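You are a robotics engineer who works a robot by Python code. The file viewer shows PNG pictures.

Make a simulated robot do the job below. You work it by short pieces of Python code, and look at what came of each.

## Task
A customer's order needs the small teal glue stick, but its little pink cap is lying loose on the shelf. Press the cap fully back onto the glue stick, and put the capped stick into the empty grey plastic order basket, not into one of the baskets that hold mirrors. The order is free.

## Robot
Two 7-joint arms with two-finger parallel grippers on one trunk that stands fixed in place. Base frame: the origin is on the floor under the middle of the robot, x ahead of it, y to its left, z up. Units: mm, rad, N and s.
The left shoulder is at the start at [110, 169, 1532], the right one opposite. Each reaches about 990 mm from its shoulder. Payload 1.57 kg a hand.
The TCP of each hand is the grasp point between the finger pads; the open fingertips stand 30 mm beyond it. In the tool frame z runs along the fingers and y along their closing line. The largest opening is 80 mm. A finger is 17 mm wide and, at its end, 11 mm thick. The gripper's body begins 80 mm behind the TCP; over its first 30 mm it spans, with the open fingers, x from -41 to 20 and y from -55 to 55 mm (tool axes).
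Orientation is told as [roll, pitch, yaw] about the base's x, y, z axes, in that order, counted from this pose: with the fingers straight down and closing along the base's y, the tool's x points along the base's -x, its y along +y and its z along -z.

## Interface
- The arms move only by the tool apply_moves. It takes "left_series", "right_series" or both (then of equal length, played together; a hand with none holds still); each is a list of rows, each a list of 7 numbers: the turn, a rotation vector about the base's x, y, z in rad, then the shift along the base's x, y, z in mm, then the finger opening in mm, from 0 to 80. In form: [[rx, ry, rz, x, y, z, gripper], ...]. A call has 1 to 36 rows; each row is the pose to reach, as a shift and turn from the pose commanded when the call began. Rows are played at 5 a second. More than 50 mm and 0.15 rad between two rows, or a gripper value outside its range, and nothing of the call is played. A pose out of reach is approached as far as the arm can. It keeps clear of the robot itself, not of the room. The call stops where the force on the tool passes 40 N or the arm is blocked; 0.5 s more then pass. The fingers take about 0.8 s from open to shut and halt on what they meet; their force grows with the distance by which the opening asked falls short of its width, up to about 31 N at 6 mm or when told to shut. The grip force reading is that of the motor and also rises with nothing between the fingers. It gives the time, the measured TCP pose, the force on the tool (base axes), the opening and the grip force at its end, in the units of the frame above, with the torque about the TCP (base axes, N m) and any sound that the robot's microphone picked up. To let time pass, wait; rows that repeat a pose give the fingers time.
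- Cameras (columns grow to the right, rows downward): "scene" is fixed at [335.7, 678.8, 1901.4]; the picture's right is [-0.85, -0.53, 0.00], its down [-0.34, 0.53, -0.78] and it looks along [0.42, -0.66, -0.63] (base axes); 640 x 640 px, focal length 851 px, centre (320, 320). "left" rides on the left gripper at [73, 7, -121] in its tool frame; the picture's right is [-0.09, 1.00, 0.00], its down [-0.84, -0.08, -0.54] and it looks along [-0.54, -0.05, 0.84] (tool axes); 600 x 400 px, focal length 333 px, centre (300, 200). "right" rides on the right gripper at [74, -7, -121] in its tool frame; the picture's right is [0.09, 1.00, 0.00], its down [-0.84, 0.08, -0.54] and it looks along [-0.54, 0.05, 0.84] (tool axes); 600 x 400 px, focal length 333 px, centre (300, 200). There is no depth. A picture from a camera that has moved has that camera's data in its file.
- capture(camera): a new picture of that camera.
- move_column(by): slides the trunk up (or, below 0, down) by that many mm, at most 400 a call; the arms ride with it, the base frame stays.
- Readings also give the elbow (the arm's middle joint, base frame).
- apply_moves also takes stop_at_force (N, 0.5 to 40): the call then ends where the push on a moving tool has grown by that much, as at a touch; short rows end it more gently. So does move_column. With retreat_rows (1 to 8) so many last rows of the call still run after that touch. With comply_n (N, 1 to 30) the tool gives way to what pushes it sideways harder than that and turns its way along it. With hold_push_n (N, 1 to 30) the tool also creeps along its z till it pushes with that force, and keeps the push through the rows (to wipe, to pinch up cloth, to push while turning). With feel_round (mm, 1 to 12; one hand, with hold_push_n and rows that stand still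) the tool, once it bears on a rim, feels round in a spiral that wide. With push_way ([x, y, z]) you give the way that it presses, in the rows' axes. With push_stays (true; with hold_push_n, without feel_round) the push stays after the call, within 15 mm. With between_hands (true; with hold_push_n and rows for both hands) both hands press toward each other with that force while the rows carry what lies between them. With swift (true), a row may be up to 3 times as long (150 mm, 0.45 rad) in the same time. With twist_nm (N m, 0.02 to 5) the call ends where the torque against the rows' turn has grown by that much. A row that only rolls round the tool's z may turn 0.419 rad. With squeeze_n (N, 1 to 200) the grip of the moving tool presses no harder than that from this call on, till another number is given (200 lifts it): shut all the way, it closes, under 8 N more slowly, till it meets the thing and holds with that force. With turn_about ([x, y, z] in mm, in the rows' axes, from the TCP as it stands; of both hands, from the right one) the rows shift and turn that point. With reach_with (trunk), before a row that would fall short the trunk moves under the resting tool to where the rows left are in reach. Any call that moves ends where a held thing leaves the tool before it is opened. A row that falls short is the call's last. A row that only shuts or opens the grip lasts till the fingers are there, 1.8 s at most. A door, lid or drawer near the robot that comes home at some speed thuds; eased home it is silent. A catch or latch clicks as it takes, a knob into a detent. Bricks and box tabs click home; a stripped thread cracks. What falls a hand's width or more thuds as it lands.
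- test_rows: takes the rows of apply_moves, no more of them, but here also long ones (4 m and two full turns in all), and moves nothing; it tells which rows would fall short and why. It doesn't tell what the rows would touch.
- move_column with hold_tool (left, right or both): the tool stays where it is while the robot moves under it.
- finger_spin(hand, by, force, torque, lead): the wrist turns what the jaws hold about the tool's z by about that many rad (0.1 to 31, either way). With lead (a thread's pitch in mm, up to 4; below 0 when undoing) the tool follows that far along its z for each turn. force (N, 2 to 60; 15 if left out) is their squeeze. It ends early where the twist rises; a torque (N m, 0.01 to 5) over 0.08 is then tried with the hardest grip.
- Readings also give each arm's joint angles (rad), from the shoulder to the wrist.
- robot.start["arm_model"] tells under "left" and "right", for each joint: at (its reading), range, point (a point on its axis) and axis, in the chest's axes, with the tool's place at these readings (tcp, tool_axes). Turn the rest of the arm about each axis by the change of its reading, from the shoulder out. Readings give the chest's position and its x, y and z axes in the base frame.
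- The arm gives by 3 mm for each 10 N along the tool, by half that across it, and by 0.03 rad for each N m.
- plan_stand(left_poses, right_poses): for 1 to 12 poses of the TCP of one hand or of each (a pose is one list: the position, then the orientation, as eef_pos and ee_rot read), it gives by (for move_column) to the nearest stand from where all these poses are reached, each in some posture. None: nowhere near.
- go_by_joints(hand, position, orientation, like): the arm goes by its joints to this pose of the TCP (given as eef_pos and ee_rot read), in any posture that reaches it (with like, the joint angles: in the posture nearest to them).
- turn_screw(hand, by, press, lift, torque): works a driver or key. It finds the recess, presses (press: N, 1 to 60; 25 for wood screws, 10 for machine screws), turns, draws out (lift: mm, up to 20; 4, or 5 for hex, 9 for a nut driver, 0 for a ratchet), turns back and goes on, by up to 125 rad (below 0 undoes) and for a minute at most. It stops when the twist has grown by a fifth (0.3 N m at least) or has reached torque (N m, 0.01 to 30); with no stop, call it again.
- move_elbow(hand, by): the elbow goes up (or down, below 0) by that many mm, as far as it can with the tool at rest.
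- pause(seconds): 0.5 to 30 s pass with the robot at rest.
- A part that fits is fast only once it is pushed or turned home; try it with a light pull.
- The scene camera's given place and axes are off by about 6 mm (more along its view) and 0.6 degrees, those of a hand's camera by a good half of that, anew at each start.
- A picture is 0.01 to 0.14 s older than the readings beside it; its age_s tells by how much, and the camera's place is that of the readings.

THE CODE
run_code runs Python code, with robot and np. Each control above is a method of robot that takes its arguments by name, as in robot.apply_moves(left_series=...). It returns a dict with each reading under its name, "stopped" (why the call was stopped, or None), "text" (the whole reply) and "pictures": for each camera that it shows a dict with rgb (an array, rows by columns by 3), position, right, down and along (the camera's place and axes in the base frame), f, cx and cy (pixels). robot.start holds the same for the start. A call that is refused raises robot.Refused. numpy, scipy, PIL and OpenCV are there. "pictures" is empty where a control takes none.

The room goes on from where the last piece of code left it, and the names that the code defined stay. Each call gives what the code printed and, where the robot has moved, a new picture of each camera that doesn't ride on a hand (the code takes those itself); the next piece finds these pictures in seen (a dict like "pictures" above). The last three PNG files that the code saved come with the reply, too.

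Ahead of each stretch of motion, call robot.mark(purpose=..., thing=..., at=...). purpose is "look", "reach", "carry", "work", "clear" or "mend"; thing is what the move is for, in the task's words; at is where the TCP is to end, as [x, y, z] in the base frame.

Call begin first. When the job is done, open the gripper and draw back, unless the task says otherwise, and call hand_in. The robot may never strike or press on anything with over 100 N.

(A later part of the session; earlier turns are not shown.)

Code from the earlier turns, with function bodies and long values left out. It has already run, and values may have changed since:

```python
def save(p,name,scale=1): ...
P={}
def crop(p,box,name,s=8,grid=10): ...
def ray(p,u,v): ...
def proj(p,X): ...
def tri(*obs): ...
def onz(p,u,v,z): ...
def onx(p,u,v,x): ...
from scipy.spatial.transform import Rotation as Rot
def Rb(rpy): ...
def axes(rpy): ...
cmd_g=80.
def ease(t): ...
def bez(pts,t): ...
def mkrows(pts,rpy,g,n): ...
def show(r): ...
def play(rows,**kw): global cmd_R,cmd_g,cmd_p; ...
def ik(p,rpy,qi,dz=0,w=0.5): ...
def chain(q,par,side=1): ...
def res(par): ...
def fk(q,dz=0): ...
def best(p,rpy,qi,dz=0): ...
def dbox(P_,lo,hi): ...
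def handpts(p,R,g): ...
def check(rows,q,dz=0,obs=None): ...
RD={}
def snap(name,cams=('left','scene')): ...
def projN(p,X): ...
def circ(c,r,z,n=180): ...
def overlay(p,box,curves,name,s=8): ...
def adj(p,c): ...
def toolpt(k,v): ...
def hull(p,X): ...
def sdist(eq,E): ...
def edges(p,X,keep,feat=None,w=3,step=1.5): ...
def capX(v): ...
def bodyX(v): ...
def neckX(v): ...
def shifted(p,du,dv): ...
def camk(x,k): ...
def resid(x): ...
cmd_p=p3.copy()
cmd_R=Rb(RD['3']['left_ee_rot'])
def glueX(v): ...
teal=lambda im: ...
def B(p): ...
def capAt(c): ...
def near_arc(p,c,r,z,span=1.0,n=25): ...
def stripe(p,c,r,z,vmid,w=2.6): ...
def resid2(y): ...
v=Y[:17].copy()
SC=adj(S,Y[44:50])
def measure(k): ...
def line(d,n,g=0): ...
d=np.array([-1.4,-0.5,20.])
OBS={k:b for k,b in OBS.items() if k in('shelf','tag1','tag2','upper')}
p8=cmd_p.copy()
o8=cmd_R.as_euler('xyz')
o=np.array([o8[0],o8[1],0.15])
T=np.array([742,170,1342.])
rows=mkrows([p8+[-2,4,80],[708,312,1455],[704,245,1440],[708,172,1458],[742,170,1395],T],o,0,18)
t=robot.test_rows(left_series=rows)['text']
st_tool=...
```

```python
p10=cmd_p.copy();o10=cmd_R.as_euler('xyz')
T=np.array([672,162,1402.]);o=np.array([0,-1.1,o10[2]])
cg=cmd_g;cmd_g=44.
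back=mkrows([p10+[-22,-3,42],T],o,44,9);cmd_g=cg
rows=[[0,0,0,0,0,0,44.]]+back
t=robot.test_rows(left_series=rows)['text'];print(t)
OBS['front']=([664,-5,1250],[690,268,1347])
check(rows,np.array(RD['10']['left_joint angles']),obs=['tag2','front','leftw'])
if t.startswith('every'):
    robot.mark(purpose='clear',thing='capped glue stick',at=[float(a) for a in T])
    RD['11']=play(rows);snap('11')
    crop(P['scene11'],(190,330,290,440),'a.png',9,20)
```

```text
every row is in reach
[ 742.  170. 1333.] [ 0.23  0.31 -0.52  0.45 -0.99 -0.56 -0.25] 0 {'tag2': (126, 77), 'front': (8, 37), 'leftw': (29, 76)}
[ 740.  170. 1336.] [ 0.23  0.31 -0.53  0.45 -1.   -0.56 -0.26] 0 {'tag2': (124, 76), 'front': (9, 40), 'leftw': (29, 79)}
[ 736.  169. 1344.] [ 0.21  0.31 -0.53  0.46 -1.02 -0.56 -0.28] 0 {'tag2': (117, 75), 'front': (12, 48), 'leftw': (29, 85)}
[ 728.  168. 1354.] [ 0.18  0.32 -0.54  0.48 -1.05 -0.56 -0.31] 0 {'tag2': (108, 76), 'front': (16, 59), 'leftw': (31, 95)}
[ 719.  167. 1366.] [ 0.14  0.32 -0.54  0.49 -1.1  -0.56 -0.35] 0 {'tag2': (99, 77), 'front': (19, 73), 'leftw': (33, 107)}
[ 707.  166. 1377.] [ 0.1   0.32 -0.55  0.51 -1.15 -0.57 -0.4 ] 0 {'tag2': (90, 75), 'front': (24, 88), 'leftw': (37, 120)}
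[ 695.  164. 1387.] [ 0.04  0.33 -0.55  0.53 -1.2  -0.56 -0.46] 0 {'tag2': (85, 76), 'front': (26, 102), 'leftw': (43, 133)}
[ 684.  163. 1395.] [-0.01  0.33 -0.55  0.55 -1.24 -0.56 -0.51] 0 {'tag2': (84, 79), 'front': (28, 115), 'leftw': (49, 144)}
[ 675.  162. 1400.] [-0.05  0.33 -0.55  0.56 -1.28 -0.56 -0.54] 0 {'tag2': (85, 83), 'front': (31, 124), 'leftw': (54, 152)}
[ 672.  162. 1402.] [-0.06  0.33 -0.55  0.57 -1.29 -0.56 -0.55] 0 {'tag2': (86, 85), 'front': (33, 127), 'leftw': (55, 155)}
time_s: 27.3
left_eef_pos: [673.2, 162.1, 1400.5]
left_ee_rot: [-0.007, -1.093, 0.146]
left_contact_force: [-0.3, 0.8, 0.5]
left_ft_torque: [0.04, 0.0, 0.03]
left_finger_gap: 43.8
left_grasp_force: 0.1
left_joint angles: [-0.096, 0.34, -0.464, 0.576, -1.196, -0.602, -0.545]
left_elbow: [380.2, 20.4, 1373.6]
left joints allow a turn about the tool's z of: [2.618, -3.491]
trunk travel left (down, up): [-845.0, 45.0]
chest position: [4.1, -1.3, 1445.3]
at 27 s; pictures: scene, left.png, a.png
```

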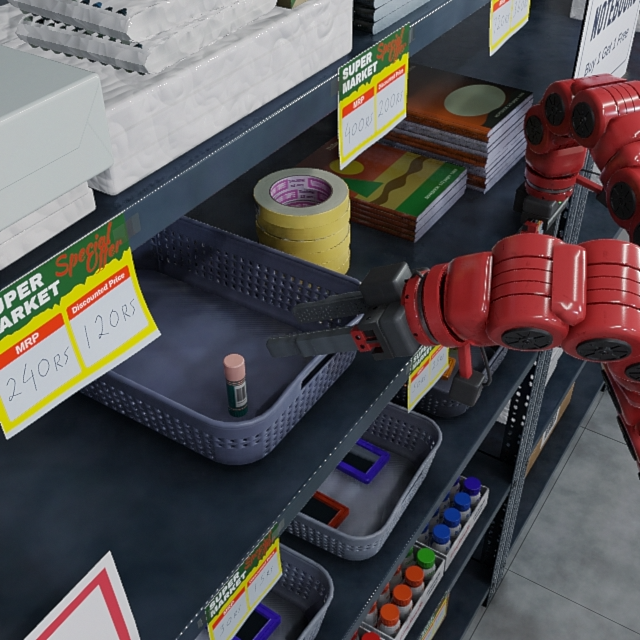

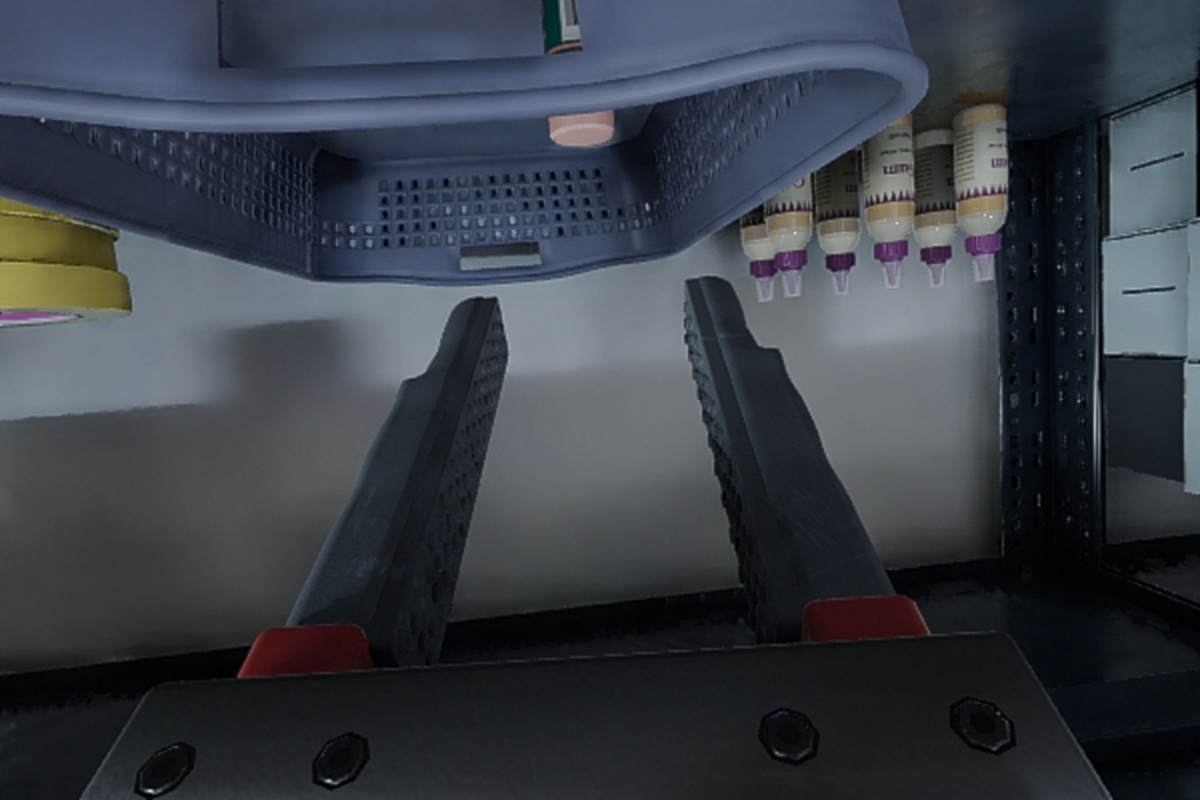

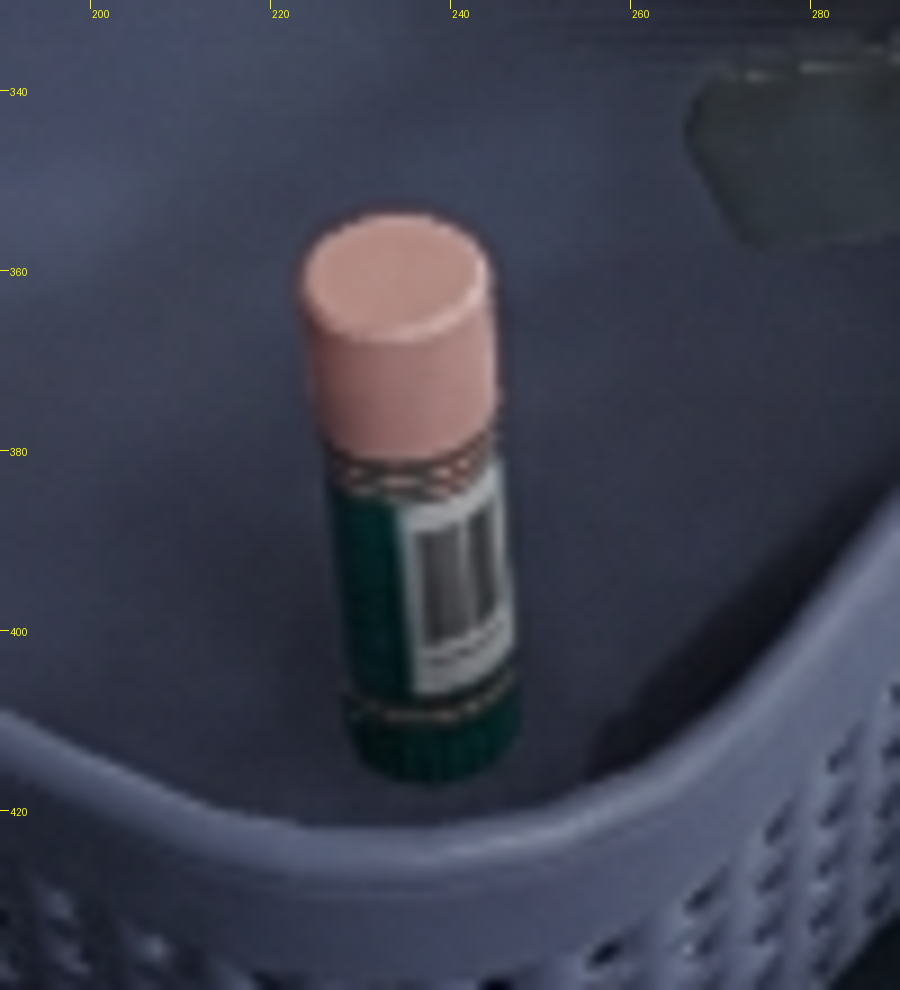

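Request:
hand_in()

```text
Handed in.
```

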